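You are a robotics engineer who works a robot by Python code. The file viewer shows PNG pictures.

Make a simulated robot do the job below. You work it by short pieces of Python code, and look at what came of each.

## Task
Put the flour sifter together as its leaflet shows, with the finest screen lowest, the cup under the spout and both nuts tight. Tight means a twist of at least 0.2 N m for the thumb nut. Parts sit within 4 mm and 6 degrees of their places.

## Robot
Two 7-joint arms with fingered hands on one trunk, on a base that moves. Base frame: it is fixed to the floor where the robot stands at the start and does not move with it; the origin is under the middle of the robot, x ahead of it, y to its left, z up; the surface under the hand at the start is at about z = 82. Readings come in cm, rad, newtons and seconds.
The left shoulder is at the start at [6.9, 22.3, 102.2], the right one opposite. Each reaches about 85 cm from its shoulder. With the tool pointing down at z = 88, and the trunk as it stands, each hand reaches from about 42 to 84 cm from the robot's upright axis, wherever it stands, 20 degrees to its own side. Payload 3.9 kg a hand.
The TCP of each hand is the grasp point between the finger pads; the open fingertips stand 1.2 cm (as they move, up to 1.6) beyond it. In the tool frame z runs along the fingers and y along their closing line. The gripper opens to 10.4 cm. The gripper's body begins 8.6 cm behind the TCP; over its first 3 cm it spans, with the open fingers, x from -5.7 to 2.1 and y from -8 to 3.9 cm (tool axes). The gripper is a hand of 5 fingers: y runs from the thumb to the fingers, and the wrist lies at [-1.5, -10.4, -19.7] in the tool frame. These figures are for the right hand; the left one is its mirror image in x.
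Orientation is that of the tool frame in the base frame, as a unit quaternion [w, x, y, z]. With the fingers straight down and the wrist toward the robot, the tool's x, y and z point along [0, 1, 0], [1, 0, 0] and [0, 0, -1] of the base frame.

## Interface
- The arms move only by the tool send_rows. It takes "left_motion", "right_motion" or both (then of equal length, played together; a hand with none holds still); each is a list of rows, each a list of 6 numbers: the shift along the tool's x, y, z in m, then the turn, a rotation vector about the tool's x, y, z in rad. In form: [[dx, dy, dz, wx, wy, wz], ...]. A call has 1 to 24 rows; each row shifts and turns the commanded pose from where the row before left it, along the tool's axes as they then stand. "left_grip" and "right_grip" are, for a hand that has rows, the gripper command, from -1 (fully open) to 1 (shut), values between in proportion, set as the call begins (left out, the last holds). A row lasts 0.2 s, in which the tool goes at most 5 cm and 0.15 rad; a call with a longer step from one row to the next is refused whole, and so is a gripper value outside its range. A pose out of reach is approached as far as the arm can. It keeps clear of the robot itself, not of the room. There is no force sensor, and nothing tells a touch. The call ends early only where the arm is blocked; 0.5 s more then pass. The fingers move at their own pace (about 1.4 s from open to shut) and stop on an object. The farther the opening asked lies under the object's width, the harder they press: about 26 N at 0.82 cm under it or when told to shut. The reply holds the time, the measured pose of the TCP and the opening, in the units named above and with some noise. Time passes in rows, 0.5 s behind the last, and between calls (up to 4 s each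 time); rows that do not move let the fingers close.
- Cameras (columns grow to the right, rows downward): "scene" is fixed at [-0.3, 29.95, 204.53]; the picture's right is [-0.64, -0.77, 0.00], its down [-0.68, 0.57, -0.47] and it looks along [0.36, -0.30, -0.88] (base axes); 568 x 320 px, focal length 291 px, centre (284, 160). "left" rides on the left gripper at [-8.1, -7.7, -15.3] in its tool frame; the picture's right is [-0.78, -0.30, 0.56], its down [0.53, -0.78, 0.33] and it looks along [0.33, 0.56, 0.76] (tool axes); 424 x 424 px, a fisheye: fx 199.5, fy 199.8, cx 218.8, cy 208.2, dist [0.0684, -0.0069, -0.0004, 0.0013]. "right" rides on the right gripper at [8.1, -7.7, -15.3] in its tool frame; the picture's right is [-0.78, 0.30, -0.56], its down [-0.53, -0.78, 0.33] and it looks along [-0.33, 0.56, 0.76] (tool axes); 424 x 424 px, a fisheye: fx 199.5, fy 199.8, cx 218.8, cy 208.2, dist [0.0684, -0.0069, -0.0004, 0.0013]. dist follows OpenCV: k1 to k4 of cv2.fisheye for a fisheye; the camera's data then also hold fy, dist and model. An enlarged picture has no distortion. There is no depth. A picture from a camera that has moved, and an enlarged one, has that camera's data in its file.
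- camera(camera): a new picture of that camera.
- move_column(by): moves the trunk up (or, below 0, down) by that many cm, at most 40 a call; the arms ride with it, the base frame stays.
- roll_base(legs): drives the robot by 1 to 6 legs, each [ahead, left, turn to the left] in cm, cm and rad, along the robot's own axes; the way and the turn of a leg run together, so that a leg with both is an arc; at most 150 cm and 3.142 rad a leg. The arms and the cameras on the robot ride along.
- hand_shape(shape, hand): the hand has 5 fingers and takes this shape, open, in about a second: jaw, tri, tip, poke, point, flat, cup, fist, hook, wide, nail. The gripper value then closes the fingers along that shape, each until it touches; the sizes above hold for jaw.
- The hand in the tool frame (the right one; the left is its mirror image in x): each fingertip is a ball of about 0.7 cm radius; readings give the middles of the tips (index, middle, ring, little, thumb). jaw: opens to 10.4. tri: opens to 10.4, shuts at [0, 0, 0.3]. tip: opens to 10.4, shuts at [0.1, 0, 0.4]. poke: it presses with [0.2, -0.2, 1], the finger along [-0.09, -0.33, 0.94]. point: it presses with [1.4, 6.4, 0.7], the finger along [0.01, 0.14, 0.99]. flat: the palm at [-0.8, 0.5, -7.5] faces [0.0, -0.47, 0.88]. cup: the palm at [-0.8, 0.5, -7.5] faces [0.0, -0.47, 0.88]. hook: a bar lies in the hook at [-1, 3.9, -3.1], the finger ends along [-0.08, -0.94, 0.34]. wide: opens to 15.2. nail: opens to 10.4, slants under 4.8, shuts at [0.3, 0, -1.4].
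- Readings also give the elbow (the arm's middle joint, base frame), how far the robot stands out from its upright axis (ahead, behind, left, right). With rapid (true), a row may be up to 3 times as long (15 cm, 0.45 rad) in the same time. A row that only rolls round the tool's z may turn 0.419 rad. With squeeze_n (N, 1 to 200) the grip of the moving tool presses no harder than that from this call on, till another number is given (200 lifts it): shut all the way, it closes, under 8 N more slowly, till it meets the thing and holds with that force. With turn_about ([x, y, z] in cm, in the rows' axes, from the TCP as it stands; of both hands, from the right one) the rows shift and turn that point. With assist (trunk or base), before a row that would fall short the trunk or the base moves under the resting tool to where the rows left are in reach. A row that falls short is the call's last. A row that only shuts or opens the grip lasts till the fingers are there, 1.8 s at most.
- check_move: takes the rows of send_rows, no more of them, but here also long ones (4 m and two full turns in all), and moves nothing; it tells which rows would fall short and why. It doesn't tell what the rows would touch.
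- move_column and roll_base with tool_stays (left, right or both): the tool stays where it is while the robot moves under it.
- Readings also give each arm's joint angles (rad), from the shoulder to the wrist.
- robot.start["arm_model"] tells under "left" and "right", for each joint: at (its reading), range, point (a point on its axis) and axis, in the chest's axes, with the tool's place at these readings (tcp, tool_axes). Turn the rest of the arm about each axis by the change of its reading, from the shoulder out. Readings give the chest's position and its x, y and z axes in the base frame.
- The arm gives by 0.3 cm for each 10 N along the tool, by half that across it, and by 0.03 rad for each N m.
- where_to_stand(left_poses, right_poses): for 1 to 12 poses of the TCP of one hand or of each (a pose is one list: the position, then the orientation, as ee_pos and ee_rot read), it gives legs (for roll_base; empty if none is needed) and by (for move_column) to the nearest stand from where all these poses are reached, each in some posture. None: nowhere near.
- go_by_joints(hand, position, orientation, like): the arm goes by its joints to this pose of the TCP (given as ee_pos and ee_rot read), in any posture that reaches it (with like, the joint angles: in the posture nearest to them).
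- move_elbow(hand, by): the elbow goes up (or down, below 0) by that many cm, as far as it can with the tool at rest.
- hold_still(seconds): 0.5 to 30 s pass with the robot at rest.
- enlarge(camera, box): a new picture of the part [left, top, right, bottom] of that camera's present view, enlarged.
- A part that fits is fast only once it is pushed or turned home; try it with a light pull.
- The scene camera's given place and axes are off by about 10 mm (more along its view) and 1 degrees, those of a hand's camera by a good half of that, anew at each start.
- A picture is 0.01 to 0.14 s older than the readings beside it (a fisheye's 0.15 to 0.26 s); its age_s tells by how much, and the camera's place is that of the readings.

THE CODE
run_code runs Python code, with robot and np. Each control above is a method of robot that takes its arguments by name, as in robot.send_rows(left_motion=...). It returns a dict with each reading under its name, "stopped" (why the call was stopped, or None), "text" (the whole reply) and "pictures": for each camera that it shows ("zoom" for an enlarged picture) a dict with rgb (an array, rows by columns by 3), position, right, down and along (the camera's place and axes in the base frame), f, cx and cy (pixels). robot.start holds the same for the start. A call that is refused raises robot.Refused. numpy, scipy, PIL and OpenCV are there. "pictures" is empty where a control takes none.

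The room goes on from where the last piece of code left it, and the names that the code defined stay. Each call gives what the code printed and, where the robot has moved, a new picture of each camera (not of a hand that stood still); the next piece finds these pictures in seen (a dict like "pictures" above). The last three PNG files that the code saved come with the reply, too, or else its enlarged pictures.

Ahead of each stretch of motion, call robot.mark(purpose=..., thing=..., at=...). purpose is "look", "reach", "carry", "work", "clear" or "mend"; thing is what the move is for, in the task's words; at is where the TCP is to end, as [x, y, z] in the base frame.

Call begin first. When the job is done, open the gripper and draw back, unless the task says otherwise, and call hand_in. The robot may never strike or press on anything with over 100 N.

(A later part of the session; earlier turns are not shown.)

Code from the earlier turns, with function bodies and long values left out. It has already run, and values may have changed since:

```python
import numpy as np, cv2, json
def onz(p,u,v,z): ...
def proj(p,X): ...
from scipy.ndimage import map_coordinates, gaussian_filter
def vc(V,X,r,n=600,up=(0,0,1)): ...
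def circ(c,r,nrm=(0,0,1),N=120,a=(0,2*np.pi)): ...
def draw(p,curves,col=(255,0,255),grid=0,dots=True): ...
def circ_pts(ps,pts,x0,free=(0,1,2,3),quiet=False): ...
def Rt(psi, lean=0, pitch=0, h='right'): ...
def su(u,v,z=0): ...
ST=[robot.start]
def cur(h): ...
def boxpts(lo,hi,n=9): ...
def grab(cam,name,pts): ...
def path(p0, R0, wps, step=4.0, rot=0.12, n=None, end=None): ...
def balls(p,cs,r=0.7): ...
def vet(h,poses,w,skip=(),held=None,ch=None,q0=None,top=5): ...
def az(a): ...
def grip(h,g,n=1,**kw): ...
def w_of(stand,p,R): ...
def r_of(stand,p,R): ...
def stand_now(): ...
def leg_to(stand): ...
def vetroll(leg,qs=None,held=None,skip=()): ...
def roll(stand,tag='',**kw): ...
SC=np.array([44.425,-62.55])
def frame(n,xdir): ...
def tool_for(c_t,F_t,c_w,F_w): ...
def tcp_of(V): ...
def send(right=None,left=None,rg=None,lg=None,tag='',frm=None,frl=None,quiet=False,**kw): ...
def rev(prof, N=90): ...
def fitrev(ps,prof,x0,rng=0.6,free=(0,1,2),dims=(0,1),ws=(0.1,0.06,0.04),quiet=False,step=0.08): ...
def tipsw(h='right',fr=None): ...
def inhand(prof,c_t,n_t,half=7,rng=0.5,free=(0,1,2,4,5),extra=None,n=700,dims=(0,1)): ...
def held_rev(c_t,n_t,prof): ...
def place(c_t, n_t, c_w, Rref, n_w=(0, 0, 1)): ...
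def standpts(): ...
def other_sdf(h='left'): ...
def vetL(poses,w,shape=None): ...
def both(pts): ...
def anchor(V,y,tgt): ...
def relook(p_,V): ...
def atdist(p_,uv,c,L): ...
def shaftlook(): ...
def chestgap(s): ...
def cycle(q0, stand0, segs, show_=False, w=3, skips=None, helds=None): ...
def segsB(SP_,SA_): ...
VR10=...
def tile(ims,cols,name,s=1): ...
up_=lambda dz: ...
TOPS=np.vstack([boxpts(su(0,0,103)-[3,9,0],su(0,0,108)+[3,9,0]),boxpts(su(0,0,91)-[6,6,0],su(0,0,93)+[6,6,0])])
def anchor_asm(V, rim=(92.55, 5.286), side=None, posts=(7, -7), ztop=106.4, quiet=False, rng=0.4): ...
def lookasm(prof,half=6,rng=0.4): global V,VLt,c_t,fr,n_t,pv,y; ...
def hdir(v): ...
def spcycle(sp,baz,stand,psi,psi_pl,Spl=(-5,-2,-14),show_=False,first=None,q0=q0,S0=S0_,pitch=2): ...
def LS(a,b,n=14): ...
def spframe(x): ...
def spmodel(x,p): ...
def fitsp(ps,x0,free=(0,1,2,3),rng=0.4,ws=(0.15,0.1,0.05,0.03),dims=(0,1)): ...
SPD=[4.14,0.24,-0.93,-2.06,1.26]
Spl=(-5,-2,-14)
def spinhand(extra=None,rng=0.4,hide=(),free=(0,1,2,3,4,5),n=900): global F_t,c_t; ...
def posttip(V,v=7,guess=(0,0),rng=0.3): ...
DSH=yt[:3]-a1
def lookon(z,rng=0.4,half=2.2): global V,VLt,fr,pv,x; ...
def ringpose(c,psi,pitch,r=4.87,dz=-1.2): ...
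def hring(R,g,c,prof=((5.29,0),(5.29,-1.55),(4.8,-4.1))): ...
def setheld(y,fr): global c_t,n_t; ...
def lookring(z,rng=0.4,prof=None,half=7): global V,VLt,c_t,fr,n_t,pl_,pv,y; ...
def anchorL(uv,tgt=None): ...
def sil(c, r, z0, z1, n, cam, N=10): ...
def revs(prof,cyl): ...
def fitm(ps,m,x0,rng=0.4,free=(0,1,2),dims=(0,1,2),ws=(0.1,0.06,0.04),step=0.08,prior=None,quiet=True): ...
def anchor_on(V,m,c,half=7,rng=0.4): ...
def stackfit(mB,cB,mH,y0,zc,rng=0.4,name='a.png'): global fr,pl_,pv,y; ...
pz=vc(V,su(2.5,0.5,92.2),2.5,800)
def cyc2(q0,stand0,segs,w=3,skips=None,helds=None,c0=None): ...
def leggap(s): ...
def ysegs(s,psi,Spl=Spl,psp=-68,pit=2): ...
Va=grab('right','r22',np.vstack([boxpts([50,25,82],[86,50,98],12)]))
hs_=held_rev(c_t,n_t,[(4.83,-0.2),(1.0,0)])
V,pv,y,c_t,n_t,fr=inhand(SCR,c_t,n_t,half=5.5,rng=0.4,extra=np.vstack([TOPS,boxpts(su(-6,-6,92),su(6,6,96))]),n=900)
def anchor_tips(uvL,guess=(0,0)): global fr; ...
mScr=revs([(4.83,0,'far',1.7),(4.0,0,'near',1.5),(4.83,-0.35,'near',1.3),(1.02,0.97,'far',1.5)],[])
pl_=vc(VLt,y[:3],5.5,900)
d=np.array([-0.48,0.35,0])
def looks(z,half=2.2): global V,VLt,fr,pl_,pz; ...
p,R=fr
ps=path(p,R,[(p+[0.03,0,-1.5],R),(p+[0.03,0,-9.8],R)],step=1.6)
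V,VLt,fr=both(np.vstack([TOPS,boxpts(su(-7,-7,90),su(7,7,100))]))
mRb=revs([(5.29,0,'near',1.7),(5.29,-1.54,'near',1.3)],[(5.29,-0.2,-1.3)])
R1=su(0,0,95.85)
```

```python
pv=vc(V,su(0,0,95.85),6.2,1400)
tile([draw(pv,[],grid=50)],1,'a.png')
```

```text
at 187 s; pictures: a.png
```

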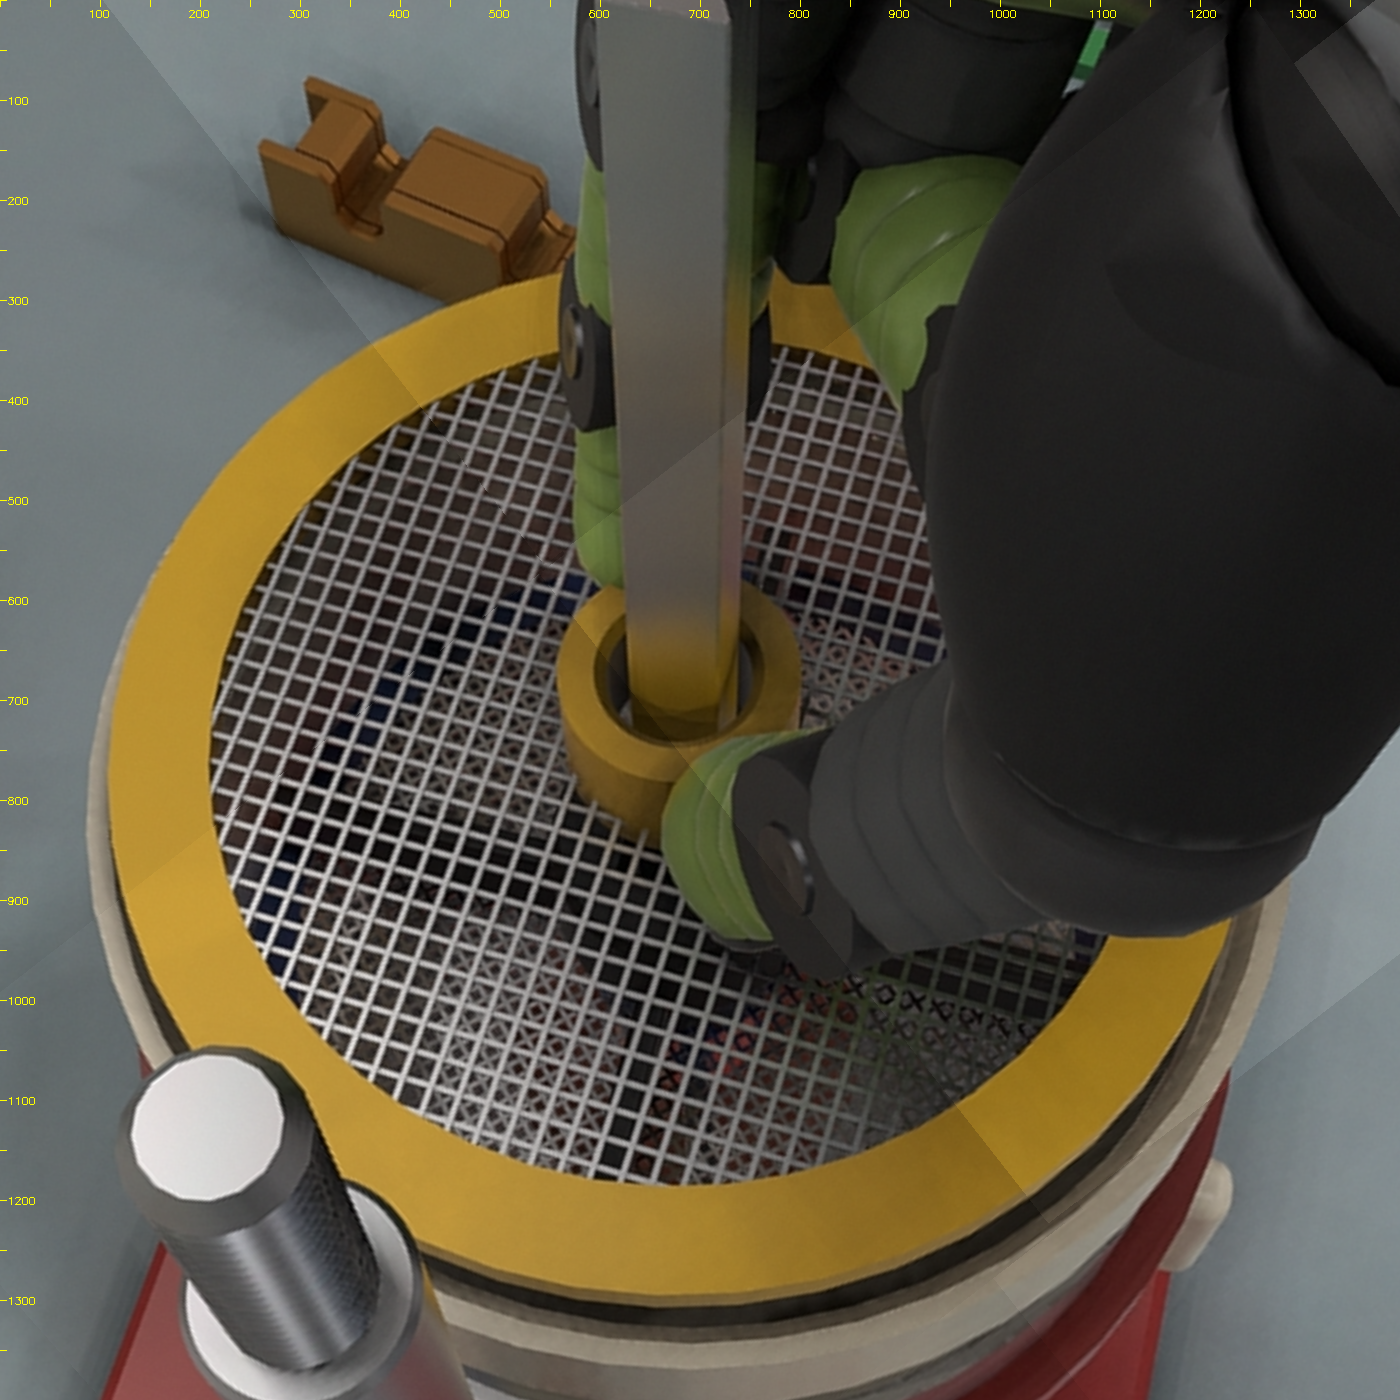

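```python
xr_=circ_pts([pv],[[(87,830),(95,740),(125,625),(110,980),(150,1062),(520,1345),(680,1369),(850,1345),(1050,1255),(1200,1100),(1287,890)]],[SC[0],SC[1],95.85,5.29],free=(0,1,2))
for h_ in (0.75,0.86,0.95):
    xs_=circ_pts([pv],[[(108,800),(130,620),(260,420),(450,302),(170,1030),(480,1265),(680,1295),(900,1250),(1100,1110),(1225,925)]],[SC[0],SC[1],xr_[2]+h_,4.83],free=(0,1,3)); print(h_,np.round(xs_[:2]-xr_[:2],2))
```

```text
circ [ 44.49 -62.04  95.64   5.29] rms 0.016
circ [ 44.61 -62.04  96.39   4.89] rms 0.029
0.75 [0.11 0.01]
circ [ 44.6  -61.98  96.5    4.86] rms 0.029
0.86 [0.11 0.06]
circ [ 44.6  -61.94  96.59   4.84] rms 0.029
0.95 [0.1  0.11]
at 187 s; pictures: none, as the robot has not moved
```

```python
p,R=fr; d=np.array([-0.11,-0.06,0])
r=send(right=[(p+d+[0,0,-z_],R) for z_ in (0.15,0.5,0.85,1.15)],frm=fr,tag='yellow in',quiet=True)
V,VLt,fr=both(np.vstack([TOPS,boxpts(su(-7,-7,90),su(7,7,100))]))
tile([draw(vc(W_,su(0,0,95.5),6.5,900),[],grid=50) for W_ in (V,VLt)],2,'a.png')
```

```text
err right [-0.29 -0.44 -0.11] [ 0.17  0.1  -0.04]
at 189 s; pictures: scene, right, a.png
```

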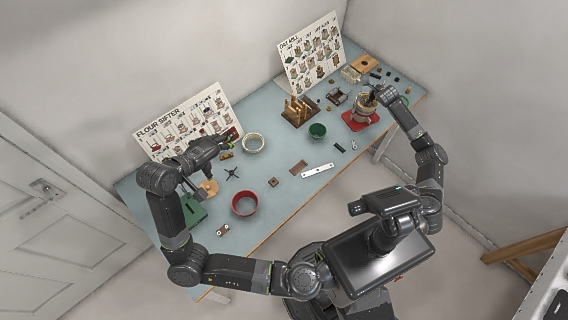

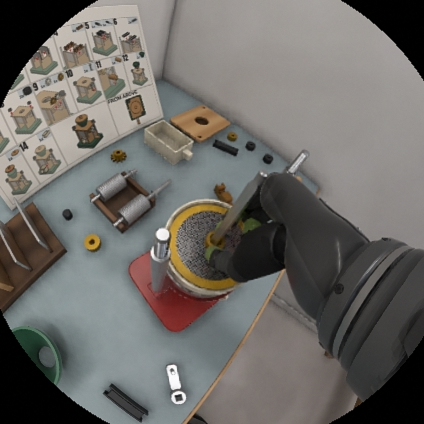

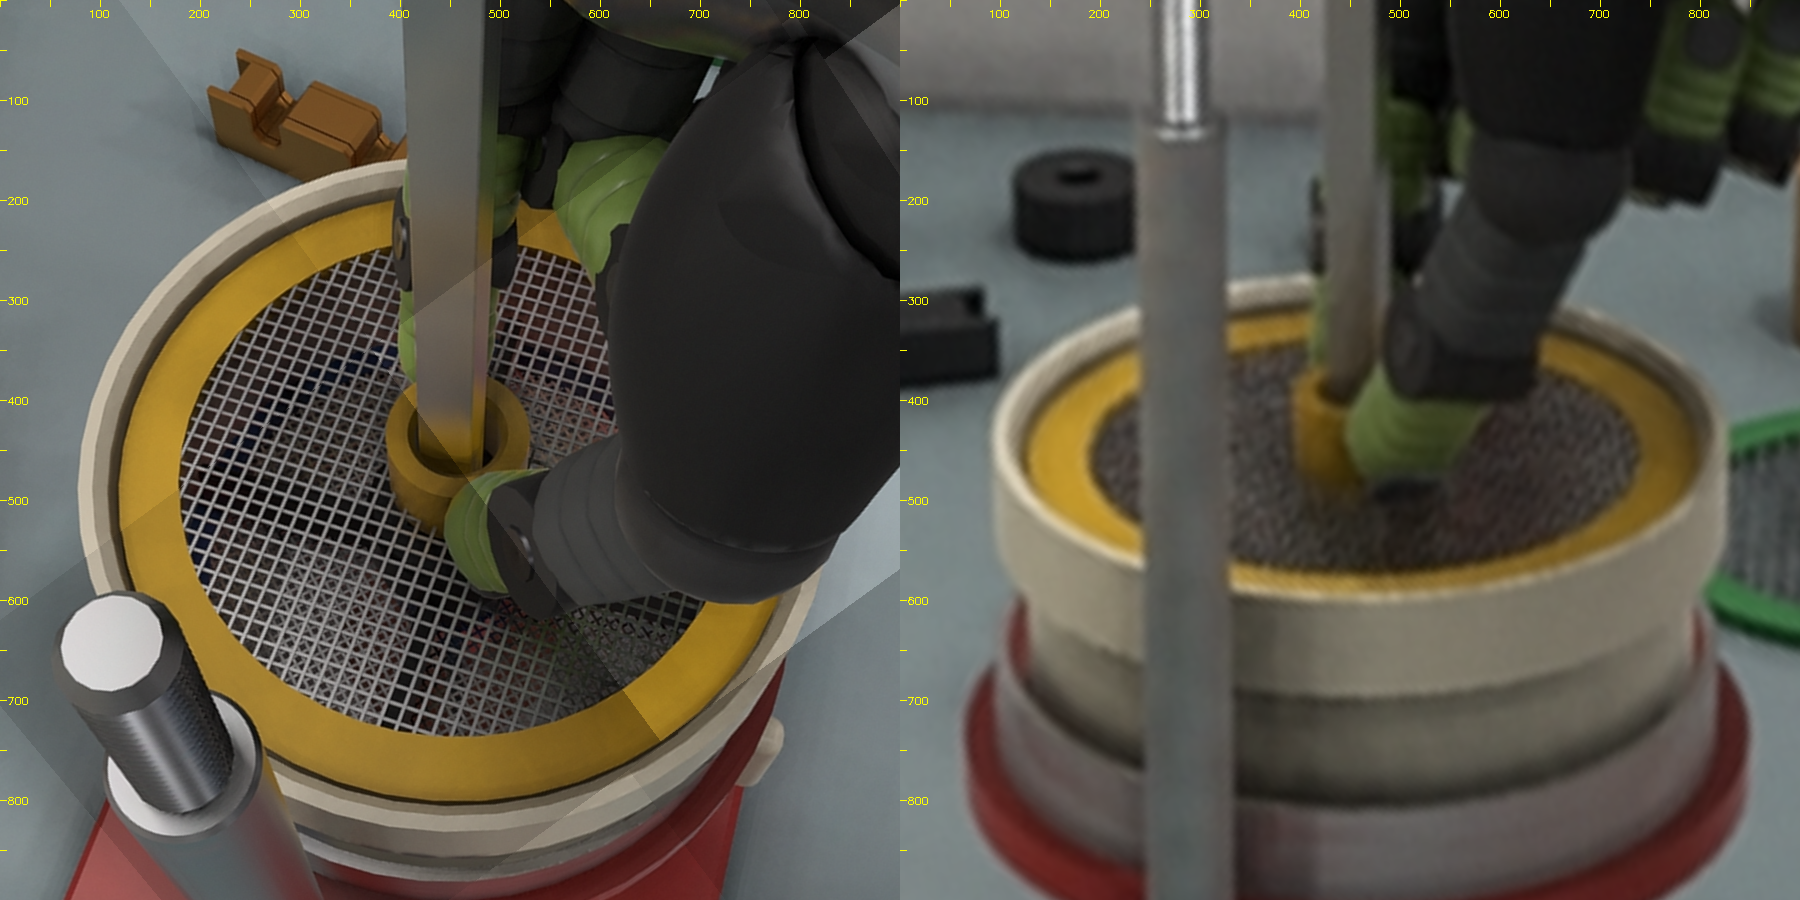

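```python
p,R=fr
r=send(right=[(p+[0,0,-0.15],R)],frm=fr,tag='yellow seat',quiet=True)
p,R=cur('right')
robot.mark(purpose='clear',thing='yellow screen',at=[float(v) for v in p+[-1,4,16]])
grip('right',0.27)
V,VLt,fr=both(np.vstack([TOPS,boxpts(su(-7,-7,90),su(7,7,100))]))
tile([draw(vc(W_,su(0,0,95.5),6.5,900),[],grid=50) for W_ in (V,VLt)],2,'a.png')
# sweeper B from stored views
spB=np.array([60.52,8.43,83.85]); ps_=[vc(W_,spB,5,600) for W_ in (VR10,Va)]
for p_ in ps_:
    best=None
    for a_ in range(0,90,6):
        x0=np.array(list(spB)+[np.radians(a_),0,0]+SPD); p_['x0']=x0; m=spmodel(x0,p_); P=np.concatenate([a for a,b in m[1:]]); uv=np.clip(np.round(proj(p_,P)).astype(int),0,599)
        s=gaussian_filter(p_['rgb'].mean(2),8)[uv[:,1],uv[:,0]].mean()
        if best is None or s<best[0]: best=(s,x0)
    xB=fitsp([p_],best[1],rng=0.8); print(np.degrees(xB[3]))
tile([draw(p_,[a for a,b in spmodel(xB,p_)]) for p_ in ps_],2,'b.png')
```

```text
err right [-0.15 -0.12 -0.01] [ 0.07  0.12 -0.08]
grip t 190.9 None w 3.97 [[0.04, 2.6, 0.42], [-0.73, -0.41, -4.87], [-2.31, -0.81, -5.75], [-3.6, -0.85, -6.26], [0.07, -2.57, 0.2]]
fit [60.379  8.246 84.288  0.335  0.     0.     4.14   0.24  -0.93  -2.06
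  1.26 ] med 0.006 inl 0.92
19.21530985954692
fit [60.649  8.932 84.475  0.338  0.     0.     4.14   0.24  -0.93  -2.06
  1.26 ] med 0.013 inl 0.74
19.354134763535388
at 191 s; pictures: scene, right, a.png, b.png
```

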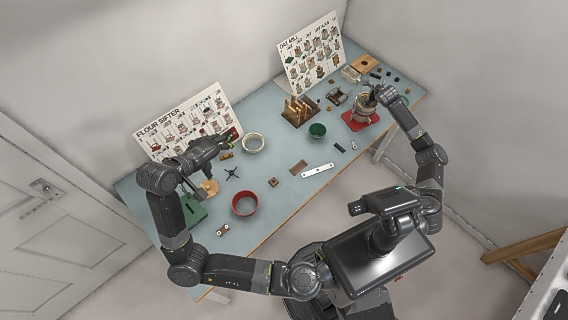

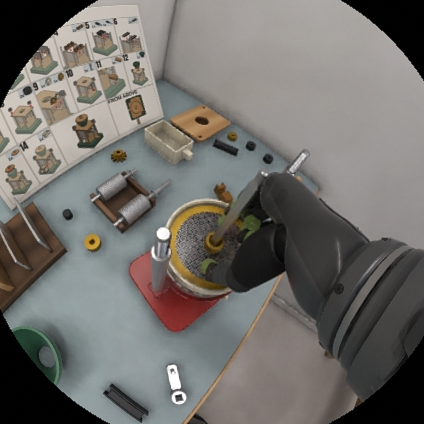

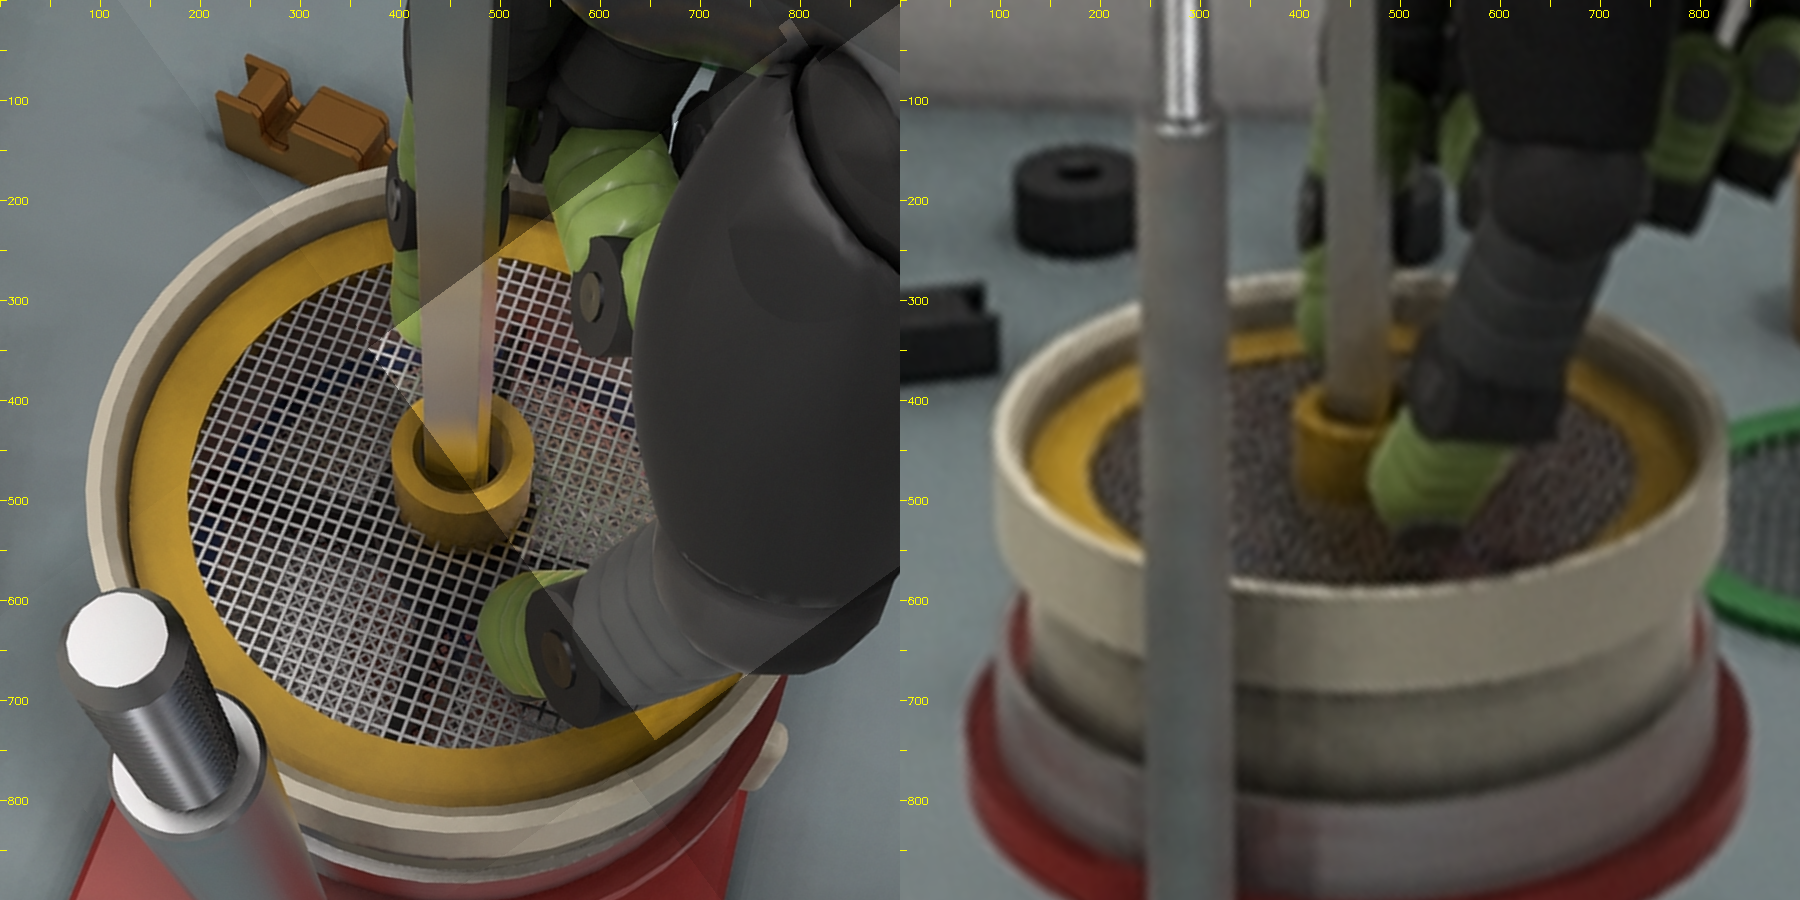

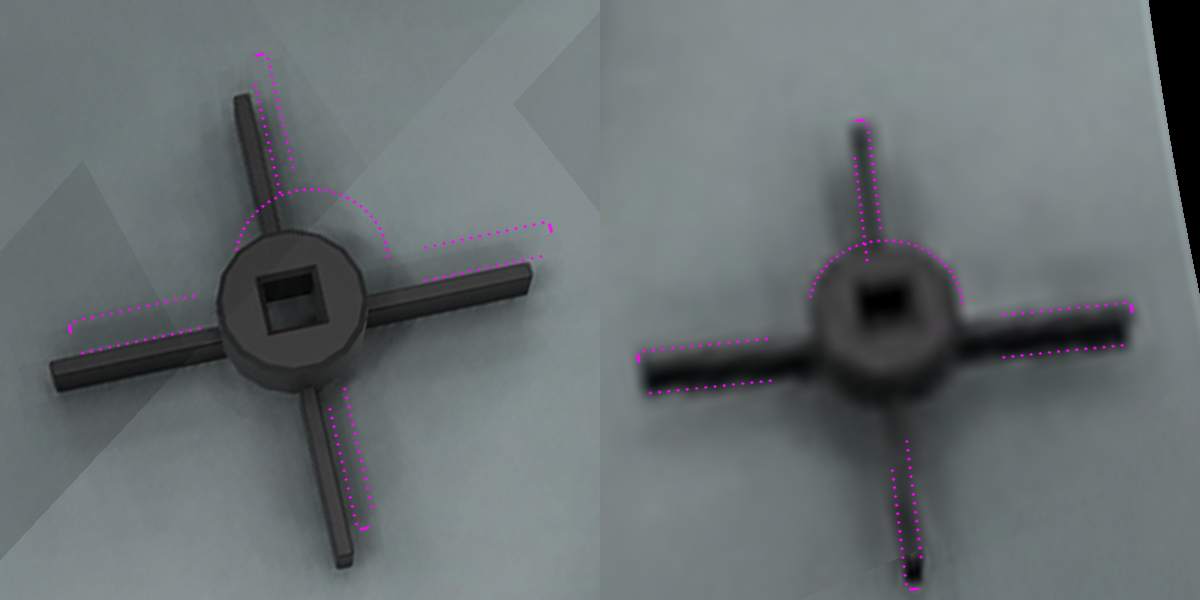

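```python
spB=np.array([60.42,8.4,83.97])
p,R=cur('right'); q0=np.array(ST[0]['right_joint angles']); S0_=stand_now()
exitw=[(p+[-0.6,0,3],R),(p+[-2,0,12.5],R),(p+[-1,4,16],Rt(-60,18.5,2))]
def spsegs(sp,s,psi,psp,zpl,Spl=Spl,lean=18.5,ex=None):
    Rg=Rt(psi,lean,2); g=np.array([sp[0],sp[1],83.65]); Rpl=Rt(psp,lean,2)
    return [('move',ex or exitw),('roll',s),('move',[(g+[-2,-2,14],Rt(psi,lean,2)),(g+[0,0,5],Rg),(g,Rg)]),
          ('for',(Spl,[(g+[0,0,5],Rg),(g+[-2,-2,16],Rt(psi,lean,2)),(su(-1,0,111.5),Rpl)],2)),('roll',Spl),('move',[(su(0,0,110),Rpl),(su(0,0,zpl),Rpl)])]
out=[]
for hd in (-14,0,10,20,30):
  for sy in (-2,6,14,22):
    for sx in (-9,-5,-1):
      s=(sx,sy,hd)
      m,wc,n,q=cyc2(q0,S0_,spsegs(spB,s,-36.5,-66.5,96.8),skips={0:'all',5:'all'})
      if m>0.15: out.append((round(np.hypot(sx+5,sy+2)+0.35*abs(hd+14)),s,m,wc,n))
out.sort(key=lambda t:t[0])
for t in out[:20]: print(t)
```

```text
(16, (-9, -2, 20), np.float64(0.16), (5.7, 'hopper', 'thumb', 2), 43)
(17, (-9, 6, 10), np.float64(0.17), (5.7, 'hopper', 'thumb', 2), 47)
(21, (-9, 14, 0), np.float64(0.18), (5.7, 'hopper', 'thumb', 2), 49)
(21, (-9, 6, 20), np.float64(0.17), (5.7, 'hopper', 'thumb', 2), 39)
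(24, (-9, 22, -14), np.float64(0.21), (5.7, 'hopper', 'thumb', 2), 55)
(24, (-5, 22, -14), np.float64(0.17), (5.7, 'hopper', 'thumb', 2), 54)
(25, (-9, 14, 10), np.float64(0.22), (5.7, 'hopper', 'thumb', 2), 41)
(28, (-9, 14, 20), np.float64(0.21), (5.7, 'hopper', 'thumb', 2), 36)
(29, (-9, 22, 0), np.float64(0.24), (5.7, 'hopper', 'thumb', 2), 43)
(29, (-5, 22, 0), np.float64(0.2), (5.7, 'hopper', 'thumb', 2), 43)
(29, (-1, 22, 0), np.float64(0.16), (5.7, 'hopper', 'thumb', 2), 43)
(32, (-5, 22, 10), np.float64(0.22), (5.7, 'hopper', 'thumb', 2), 38)
(32, (-9, 14, 30), np.float64(0.19), (5.7, 'hopper', 'thumb', 2), 33)
(33, (-9, 22, 10), np.float64(0.27), (5.7, 'hopper', 'thumb', 2), 37)
(36, (-9, 22, 20), np.float64(0.28), (5.7, 'hopper', 'thumb', 2), 33)
(36, (-5, 22, 20), np.float64(0.21), (5.7, 'hopper', 'thumb', 2), 34)
(39, (-5, 22, 30), np.float64(0.23), (5.7, 'hopper', 'thumb', 2), 35)
(40, (-9, 22, 30), np.float64(0.28), (5.7, 'hopper', 'thumb', 2), 35)
(40, (-1, 22, 30), np.float64(0.18), (5.7, 'hopper', 'thumb', 2), 36)
at 191 s; pictures: none, as the robot has not moved
```

```python
S_b=(-9,14,20); cycle(q0,S0_,spsegs(spB,S_b,-36.5,-66.5,96.8),show_=True,w=4)
ps=path(p,R,exitw); r=send(right=ps,frm=(p,R),tag='exit',quiet=True)
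Vx=grab('right','r26',np.vstack([TOPS,boxpts(su(-7,-7,90),su(7,7,97))]))
Rg=Rt(-36.5,18.5,2); g=np.array([spB[0],spB[1],83.65])
robot.mark(purpose='reach',thing='second sweeper',at=[float(v) for v in g])
vetroll(leg_to(S_b)); roll(S_b)
p,R=cur('right'); ps=path(p,R,[(g+[-1,-2,14],Rg),(g+[0,0,4],Rg)]); q=vet('right',ps,4)
r=send(right=ps,frm=(p,R),tag='hover spB',quiet=True)
Vb=grab('right','r27',boxpts(spB-[5,5,2],spB+[5,5,7])); fr=tcp_of(Vb); pb=vc(Vb,spB,5,800)
x=fitsp([pb],list(spB)+[np.radians(19.3),0,0]+SPD,free=(0,1,2,3),rng=0.8); print(fr[0])
pz=vc(Vx,su(0,0,106.5),1.5,800)
tile([draw(pb,[a for a,b in spmodel(x,pb)]),vc(Vx,su(0,0,95.5),7,800),draw(pz,[],grid=50)],3,'a.png')
```

```text
rows 7 margin 0.28 (row 6 j6) dq 0.08 q [1.33, 0.85, -0.54, 1.46, 0.69, -1.72, 1.04] sw 46 elb [8.0, -53.0, 111.0] [(0.7, 'shaft', 'index', 0), (1.4, 'ring1', 'thumb', 0), (1.7, 'postR', 'index', 1), (3.6, 'postL', 'thumb', 0), (3.6, 'sp1', 'index', 0)]
  rows 11 margin 0.24 (row 3 j6) dq 0.11 q [0.91, 0.55, -0.82, 1.39, 0.25, -1.43, 1.64] sw 55 elb [27.0, -14.0, 98.0] [(0.5, 'table', 'thumb', 10), (5.5, 'hopper', 'thumb', 10), (6.0, 'disc', 'thumb', 9), (6.6, 'ringB', 'little', 10), (8.9, 'leaf1', 'index', 10)]
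  rows 12 margin 0.21 (row 6 j6) dq 0.10 q [1.37, 0.82, -0.58, 1.28, 0.61, -1.64, 1.04] sw 45 elb [30.0, -20.0, 111.0] [(1.8, 'table', 'thumb', 0), (6.0, 'disc', 'thumb', 0), (6.0, 'hopper', 'thumb', 0), (6.8, 'ringB', 'little', 0), (9.5, 'leaf1', 'index', 0)]
  rows 6 margin 0.40 (row 0 j6) dq 0.08 q [1.04, 0.85, -0.58, 1.33, 0.57, -1.37, 1.17] sw 54 elb [5.0, -52.0, 105.0] [(0.4, 'shaft', 'middle', 2), (1.0, 'ring1', 'thumb', 5), (1.3, 'postR', 'ring', 3), (2.3, 'sp1', 'thumb', 5), (3.4, 'postL', 'thumb', 3)]
  err right [-0.18 -0.24  0.05] [-0.37 -0.01  0.09]
  roll [-3.64, 17.03, 0.58] chest gap 13.9 [(5.3, 'shaft', 'right', 'index', 0), (6.0, 'postL', 'right', 'index', 1), (10.1, 'postR', 'right', 'index', 0), (16.4, 'ring1', 'right', 'thumb', 0)]
t 195.0 stopped None base [-9.33, 14.62, 0.345] chest [-10.6, 13.91, 115.83]
  stand [-9.33 14.62 19.77] right [61.24, -5.79, 112.75] w 3.98
  rows 10 margin 0.26 (row 2 j6) dq 0.10 q [0.94, 0.58, -0.78, 1.46, 0.28, -1.51, 1.6] sw 54 elb [28.0, -14.0, 99.0] [(4.5, 'table', 'thumb', 9), (6.5, 'disc', 'thumb', 9), (7.2, 'hopper', 'thumb', 9), (7.8, 'ringB', 'little', 9), (10.9, 'leaf1', 'index', 9)]
  err right [-0.06 -0.09  0.06] [-0.25  0.16  0.26]
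fit [60.339  8.412 83.84   0.338  0.     0.     4.14   0.24  -0.93  -2.06
  1.26 ] med 0.004 inl 0.95
[60.39627135  8.40458132 87.67941021]
at 198 s; pictures: scene, right, left, a.png
```

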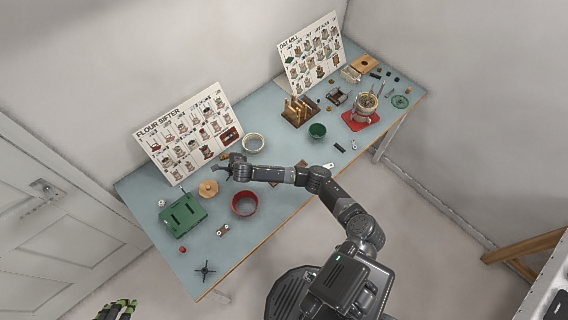

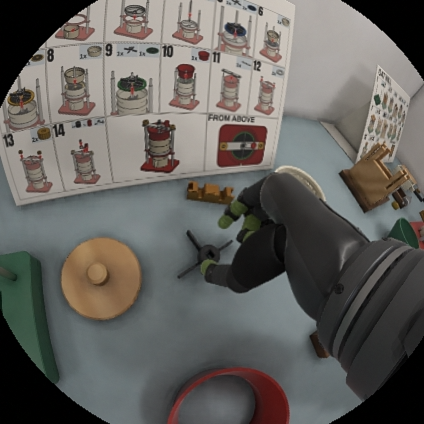

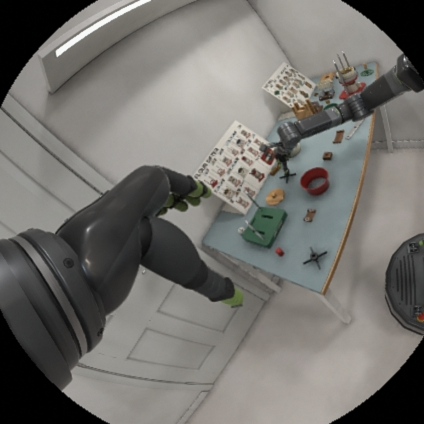

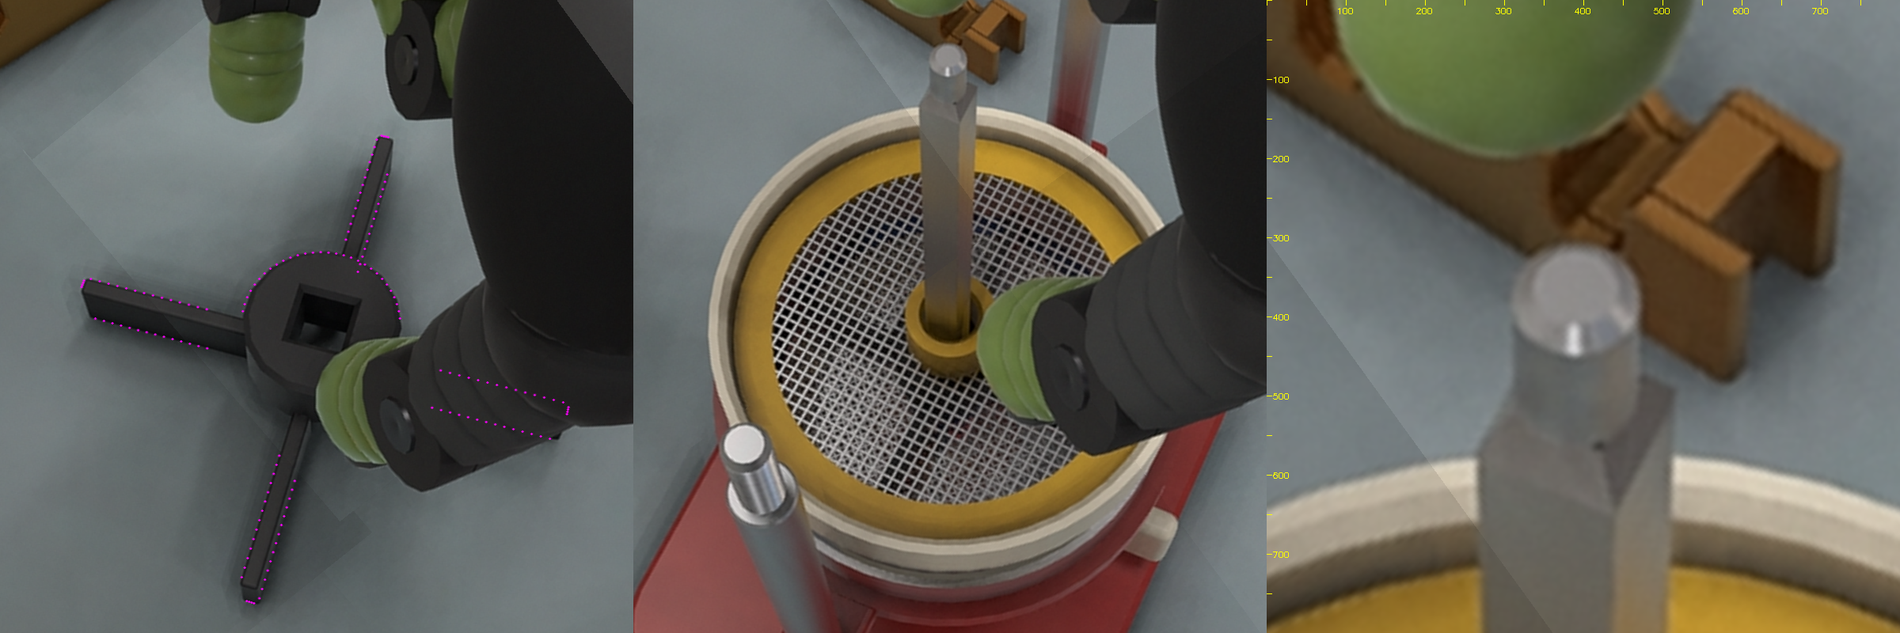

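```python
cs=np.array([onz(pz,u,v,105.9) for u,v in ((270,572),(437,645),(516,495))])
for a,b in ((0,1),(1,2),(0,2)): d=cs[b]-cs[a]; print(np.round(np.linalg.norm(d),3),np.round(np.degrees(np.arctan2(d[1],d[0])),1))
def shafttip(Vx,guess):
    global DSH
    pz_=vc(Vx,guess,0.8,450); yt=fitrev([pz_],[(0.19,0)],guess,rng=0.15,free=(0,1),ws=(0.05,0.03),step=0.02,quiet=True)
    a1,im1=posttip(Vx,guess=guess[:2]-SC,rng=0.4); print('DSH old',np.round(DSH,2),'new',np.round(yt[:3]-a1,2)); DSH=yt[:3]-a1; return [draw(pz_,[circ(yt[:3],0.19,N=30)]),im1]
ims=shafttip(Vx,onz(pz,390,362,107.19))
spB=x[:3].copy(); ps_=-36.5; Rg=Rt(ps_,18.5,2); g=spB+az(ps_)*0.05-az(ps_+90)*0.08+[0,0,-0.36]
r=send(right=path(*fr,[(g,Rg)],step=1.3),frm=fr,tag='down spB',quiet=True)
Vb=grab('right','r28',boxpts(spB-[5,5,2],spB+[5,5,3])); fr=tcp_of(Vb); pb=vc(Vb,spB,5,900)
x=fitsp([pb],x,free=(0,1,2,3)); T=tipsw(fr=fr); print('hub top in tool',np.round((x[:3]-fr[0])@fr[1],2),'tips rel hub top',np.round(T[0]-x[:3],2),np.round(T[4]-x[:3],2))
tile([draw(pb,[a for a,b in spmodel(x,pb)]+balls(pb,[T[i] for i in (0,4)])),np.vstack([cv2.resize(i,(450,450)) for i in ims])],2,'a.png')
```

```text
0.706 168.7
0.716 -100.0
0.994 -145.2
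DSH old [-1.29 -6.71  0.79] new [-1.32 -6.67  0.79]
  err right [-0.23 -0.01 -0.14] [-0.03 -0.1  -0.22]
fit [60.357  8.441 83.585  0.336  0.     0.     4.14   0.24  -0.93  -2.06
  1.26 ] med 0.004 inl 0.93
hub top in tool [ 0.19  0.01 -0.2 ] tips rel hub top [ 2.11 -1.54 -0.55] [-2.14  1.59 -0.54]
at 200 s; pictures: scene, right, a.png
```

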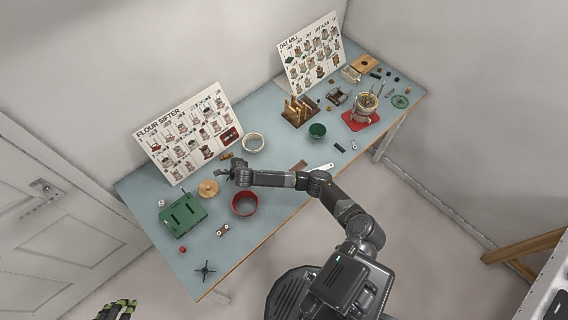

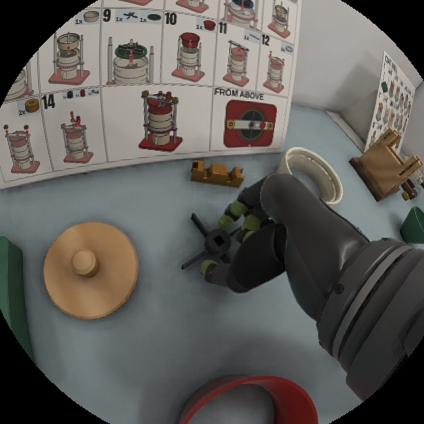

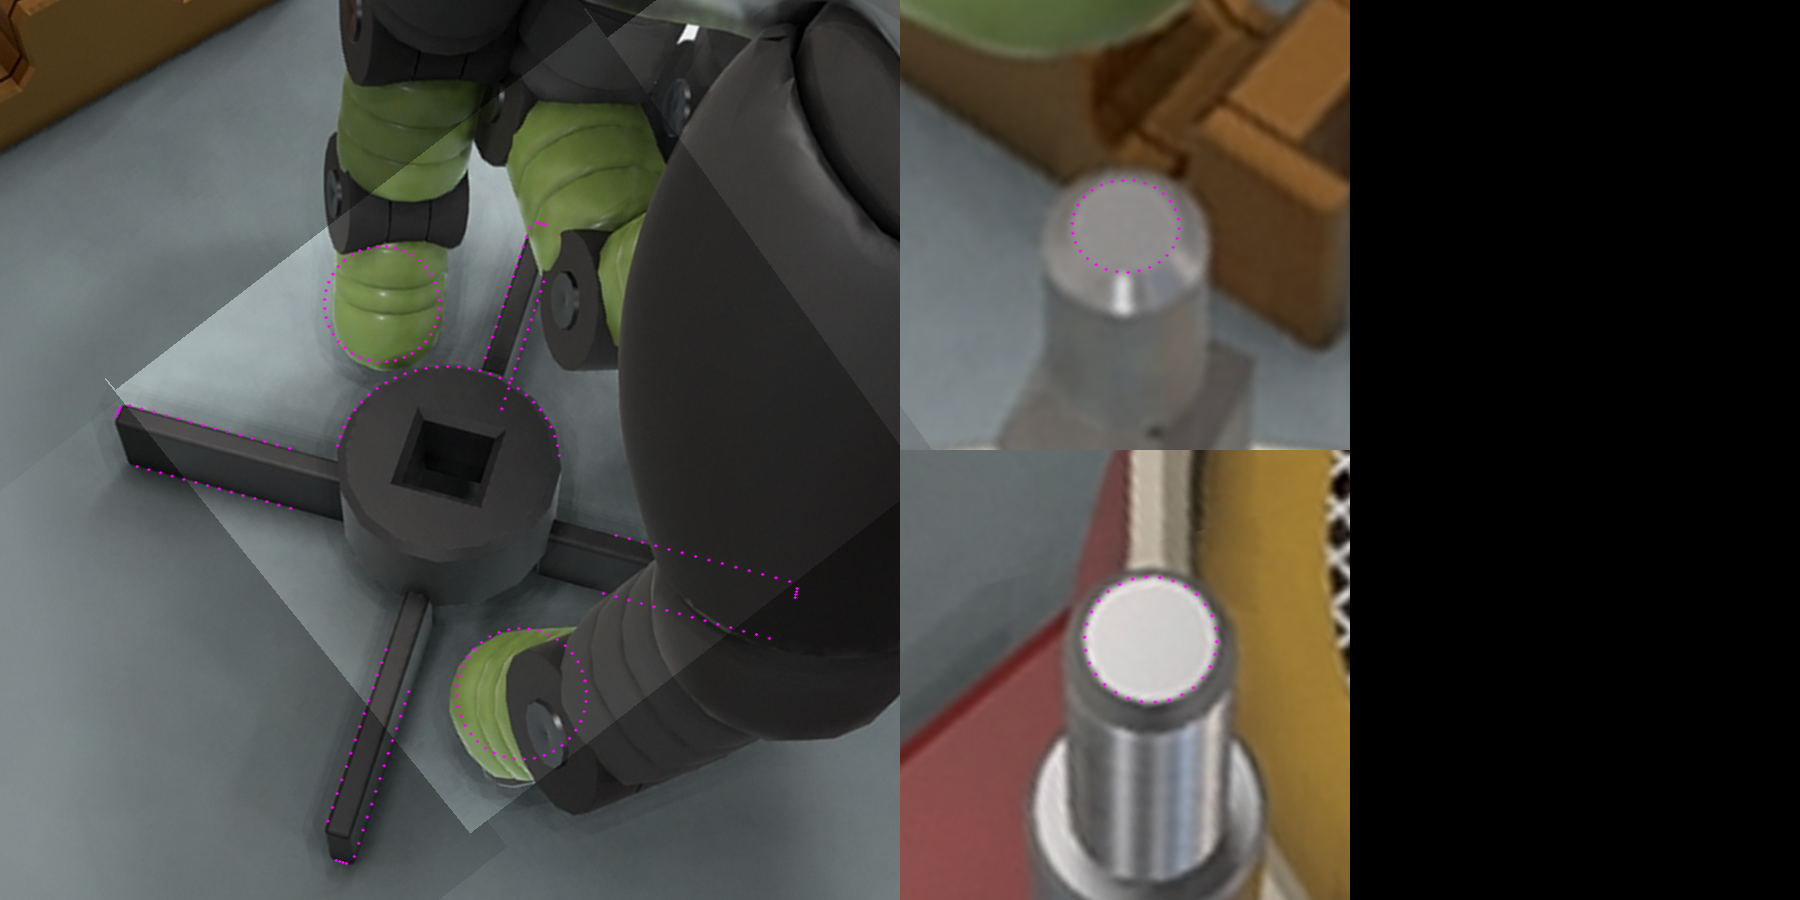

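```python
grip('right',1.0,squeeze_n=10)
Vb=grab('right','r29',boxpts(spB-[5,5,2],spB+[5,5,3])); fr=tcp_of(Vb); pb=vc(Vb,spB,5,900); pb['hide']=(3,)
x=fitsp([pb],x,free=(0,1,2,3),rng=0.5); c_t=(x[:3]-fr[0])@fr[1]; F_t=fr[1].T@spframe(x); print(np.round(c_t,2),np.degrees(x[3]))
tile([draw(pb,[a for a,b in spmodel(x,pb)])],1,'a.png')
hsp=held_rev(c_t,F_t[:,2],[(4.15,-2.06),(4.15,-0.93),(1.26,0)])
p,R=cur('right'); Fw=frame(np.array([0,0,1.]),az(-10.5))
tgP=tool_for(c_t,F_t,su(-0.3,0.3,112),Fw); hiS=w_of(stand_now(),*r_of(Spl,*tgP)); print(hiS[0])
ps=path(p,R,[(p+[0,0,1.5],R),(p+[0,0,5],R),(p+[1,-3,16],R),hiS],step=3.5)
q=vet('right',ps,2.2,held=hsp); vetroll(leg_to(Spl),{'right':q},hsp)
```

```text
grip t 201.3 None w 2.06 [[-0.02, 1.6, 0.42], [-0.74, -0.38, -5.28], [-2.51, -0.65, -5.99], [-3.6, -0.7, -6.58], [0.03, -1.85, 0.35]]
fit [60.226  8.481 83.767  0.359  0.     0.     4.14   0.24  -0.93  -2.06
  1.26 ] med 0.005 inl 1.0
[ 0.2  -0.11 -0.34] 20.585673958094976
[ 65.06883489  -8.22142538 111.62248825]
  rows 13 margin 0.30 (row 7 j6) dq 0.08 q [1.36, 0.81, -0.57, 1.28, 0.58, -1.65, 1.06] sw 45 elb [30.0, -19.0, 111.0] [(0.8, 'table', 'held', 0), (3.8, 'disc', 'held', 0), (6.0, 'hopper', 'thumb', 0), (6.8, 'ringB', 'little', 0), (7.9, 'leaf1', 'held', 0)]
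  roll [3.54, -17.06, -0.59] chest gap 14.3 [(2.6, 'shaft', 'right', 'held', 14), (3.4, 'postL', 'right', 'held', 13), (4.3, 'postR', 'right', 'held', 15), (13.9, 'ring1', 'right', 'held', 13)]
at 201 s; pictures: scene, right, a.png
```

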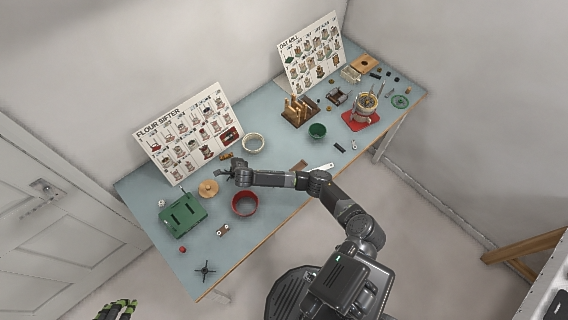

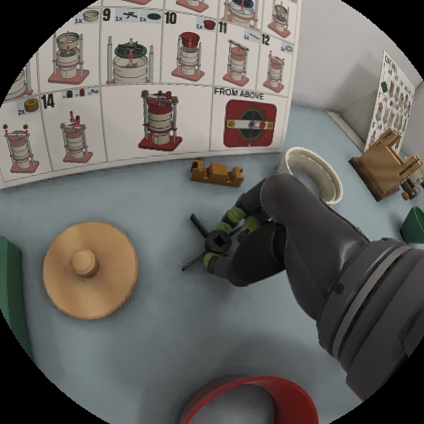

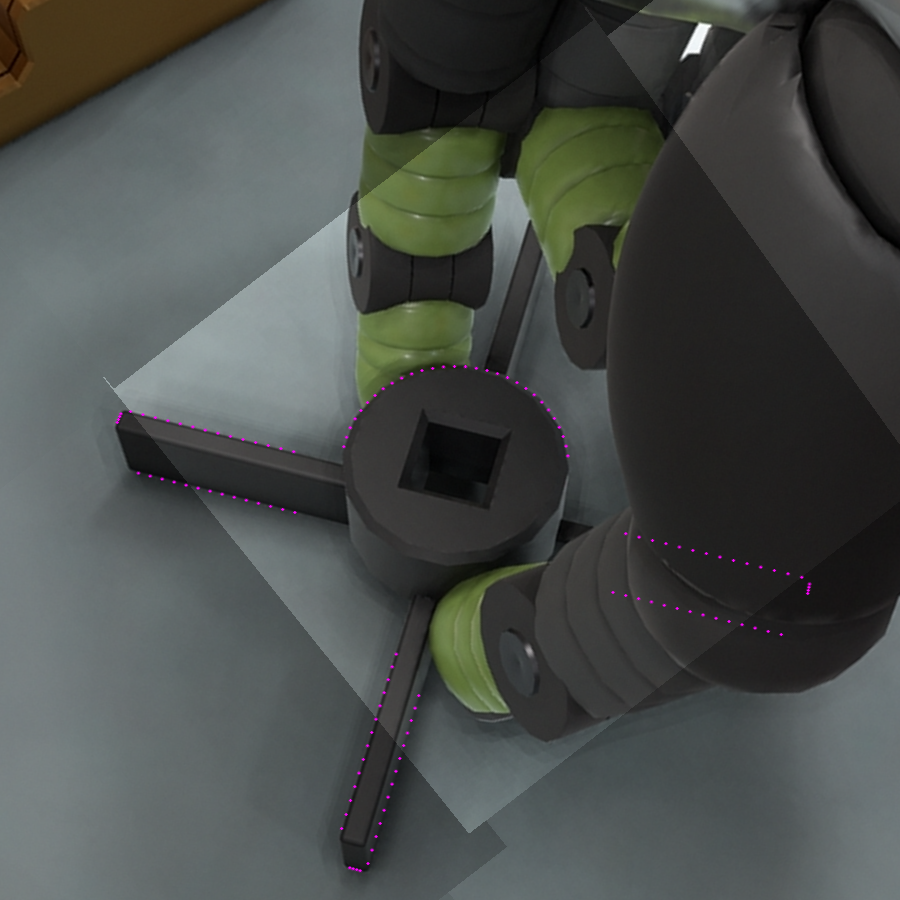

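```python
robot.mark(purpose='carry',thing='second sweeper',at=[float(v) for v in su(0,0,96.9)])
r=send(right=ps,frm=(p,R),tag='lift spB',quiet=True)
V,pv,x,fr=spinhand(hide=(2,))
roll(Spl)
V,pv,x,fr=spinhand(extra=TOPS,hide=(2,))
VLt=grab('left','tmpl',np.vstack([TOPS,boxpts(su(-8,-4,104),su(5,4,114))]))
pl_=vc(VLt,su(0,0,109),5.5,900)
tile([draw(pv,[a for a,b in spmodel(x,pv)],grid=50),draw(pl_,[],grid=50)],2,'a.png')
```

```text
err right [-0.16 -0.07 -0.16] [ 0.48 -0.44 -0.05]
fit [ 6.51910e+01 -8.06900e+00  1.11889e+02  4.13000e-01  1.50000e-02
  1.20000e-02  4.14000e+00  2.40000e-01 -9.30000e-01 -2.06000e+00
  1.26000e+00] med 0.004 inl 0.98
in tool [ 0.32 -0.07 -0.37] [ 0.347  0.041 -0.937] az 23.7 tilt 1.1
t 207.4 stopped None base [-5.11, -2.27, -0.226] chest [-6.31, -1.93, 115.96]
  stand [ -5.11  -2.27 -12.95] right [45.05, -61.99, 111.28] w 2.06
fit [ 4.5394e+01 -6.1571e+01  1.1199e+02 -1.7200e-01  1.2000e-02  8.0000e-03
  4.1400e+00  2.4000e-01 -9.3000e-01 -2.0600e+00  1.2600e+00] med 0.011 inl 0.83
in tool [ 0.61 -0.14 -0.45] [ 0.335  0.031 -0.942] az -9.9 tilt 0.8
at 207 s; pictures: scene, right, left, a.png
```

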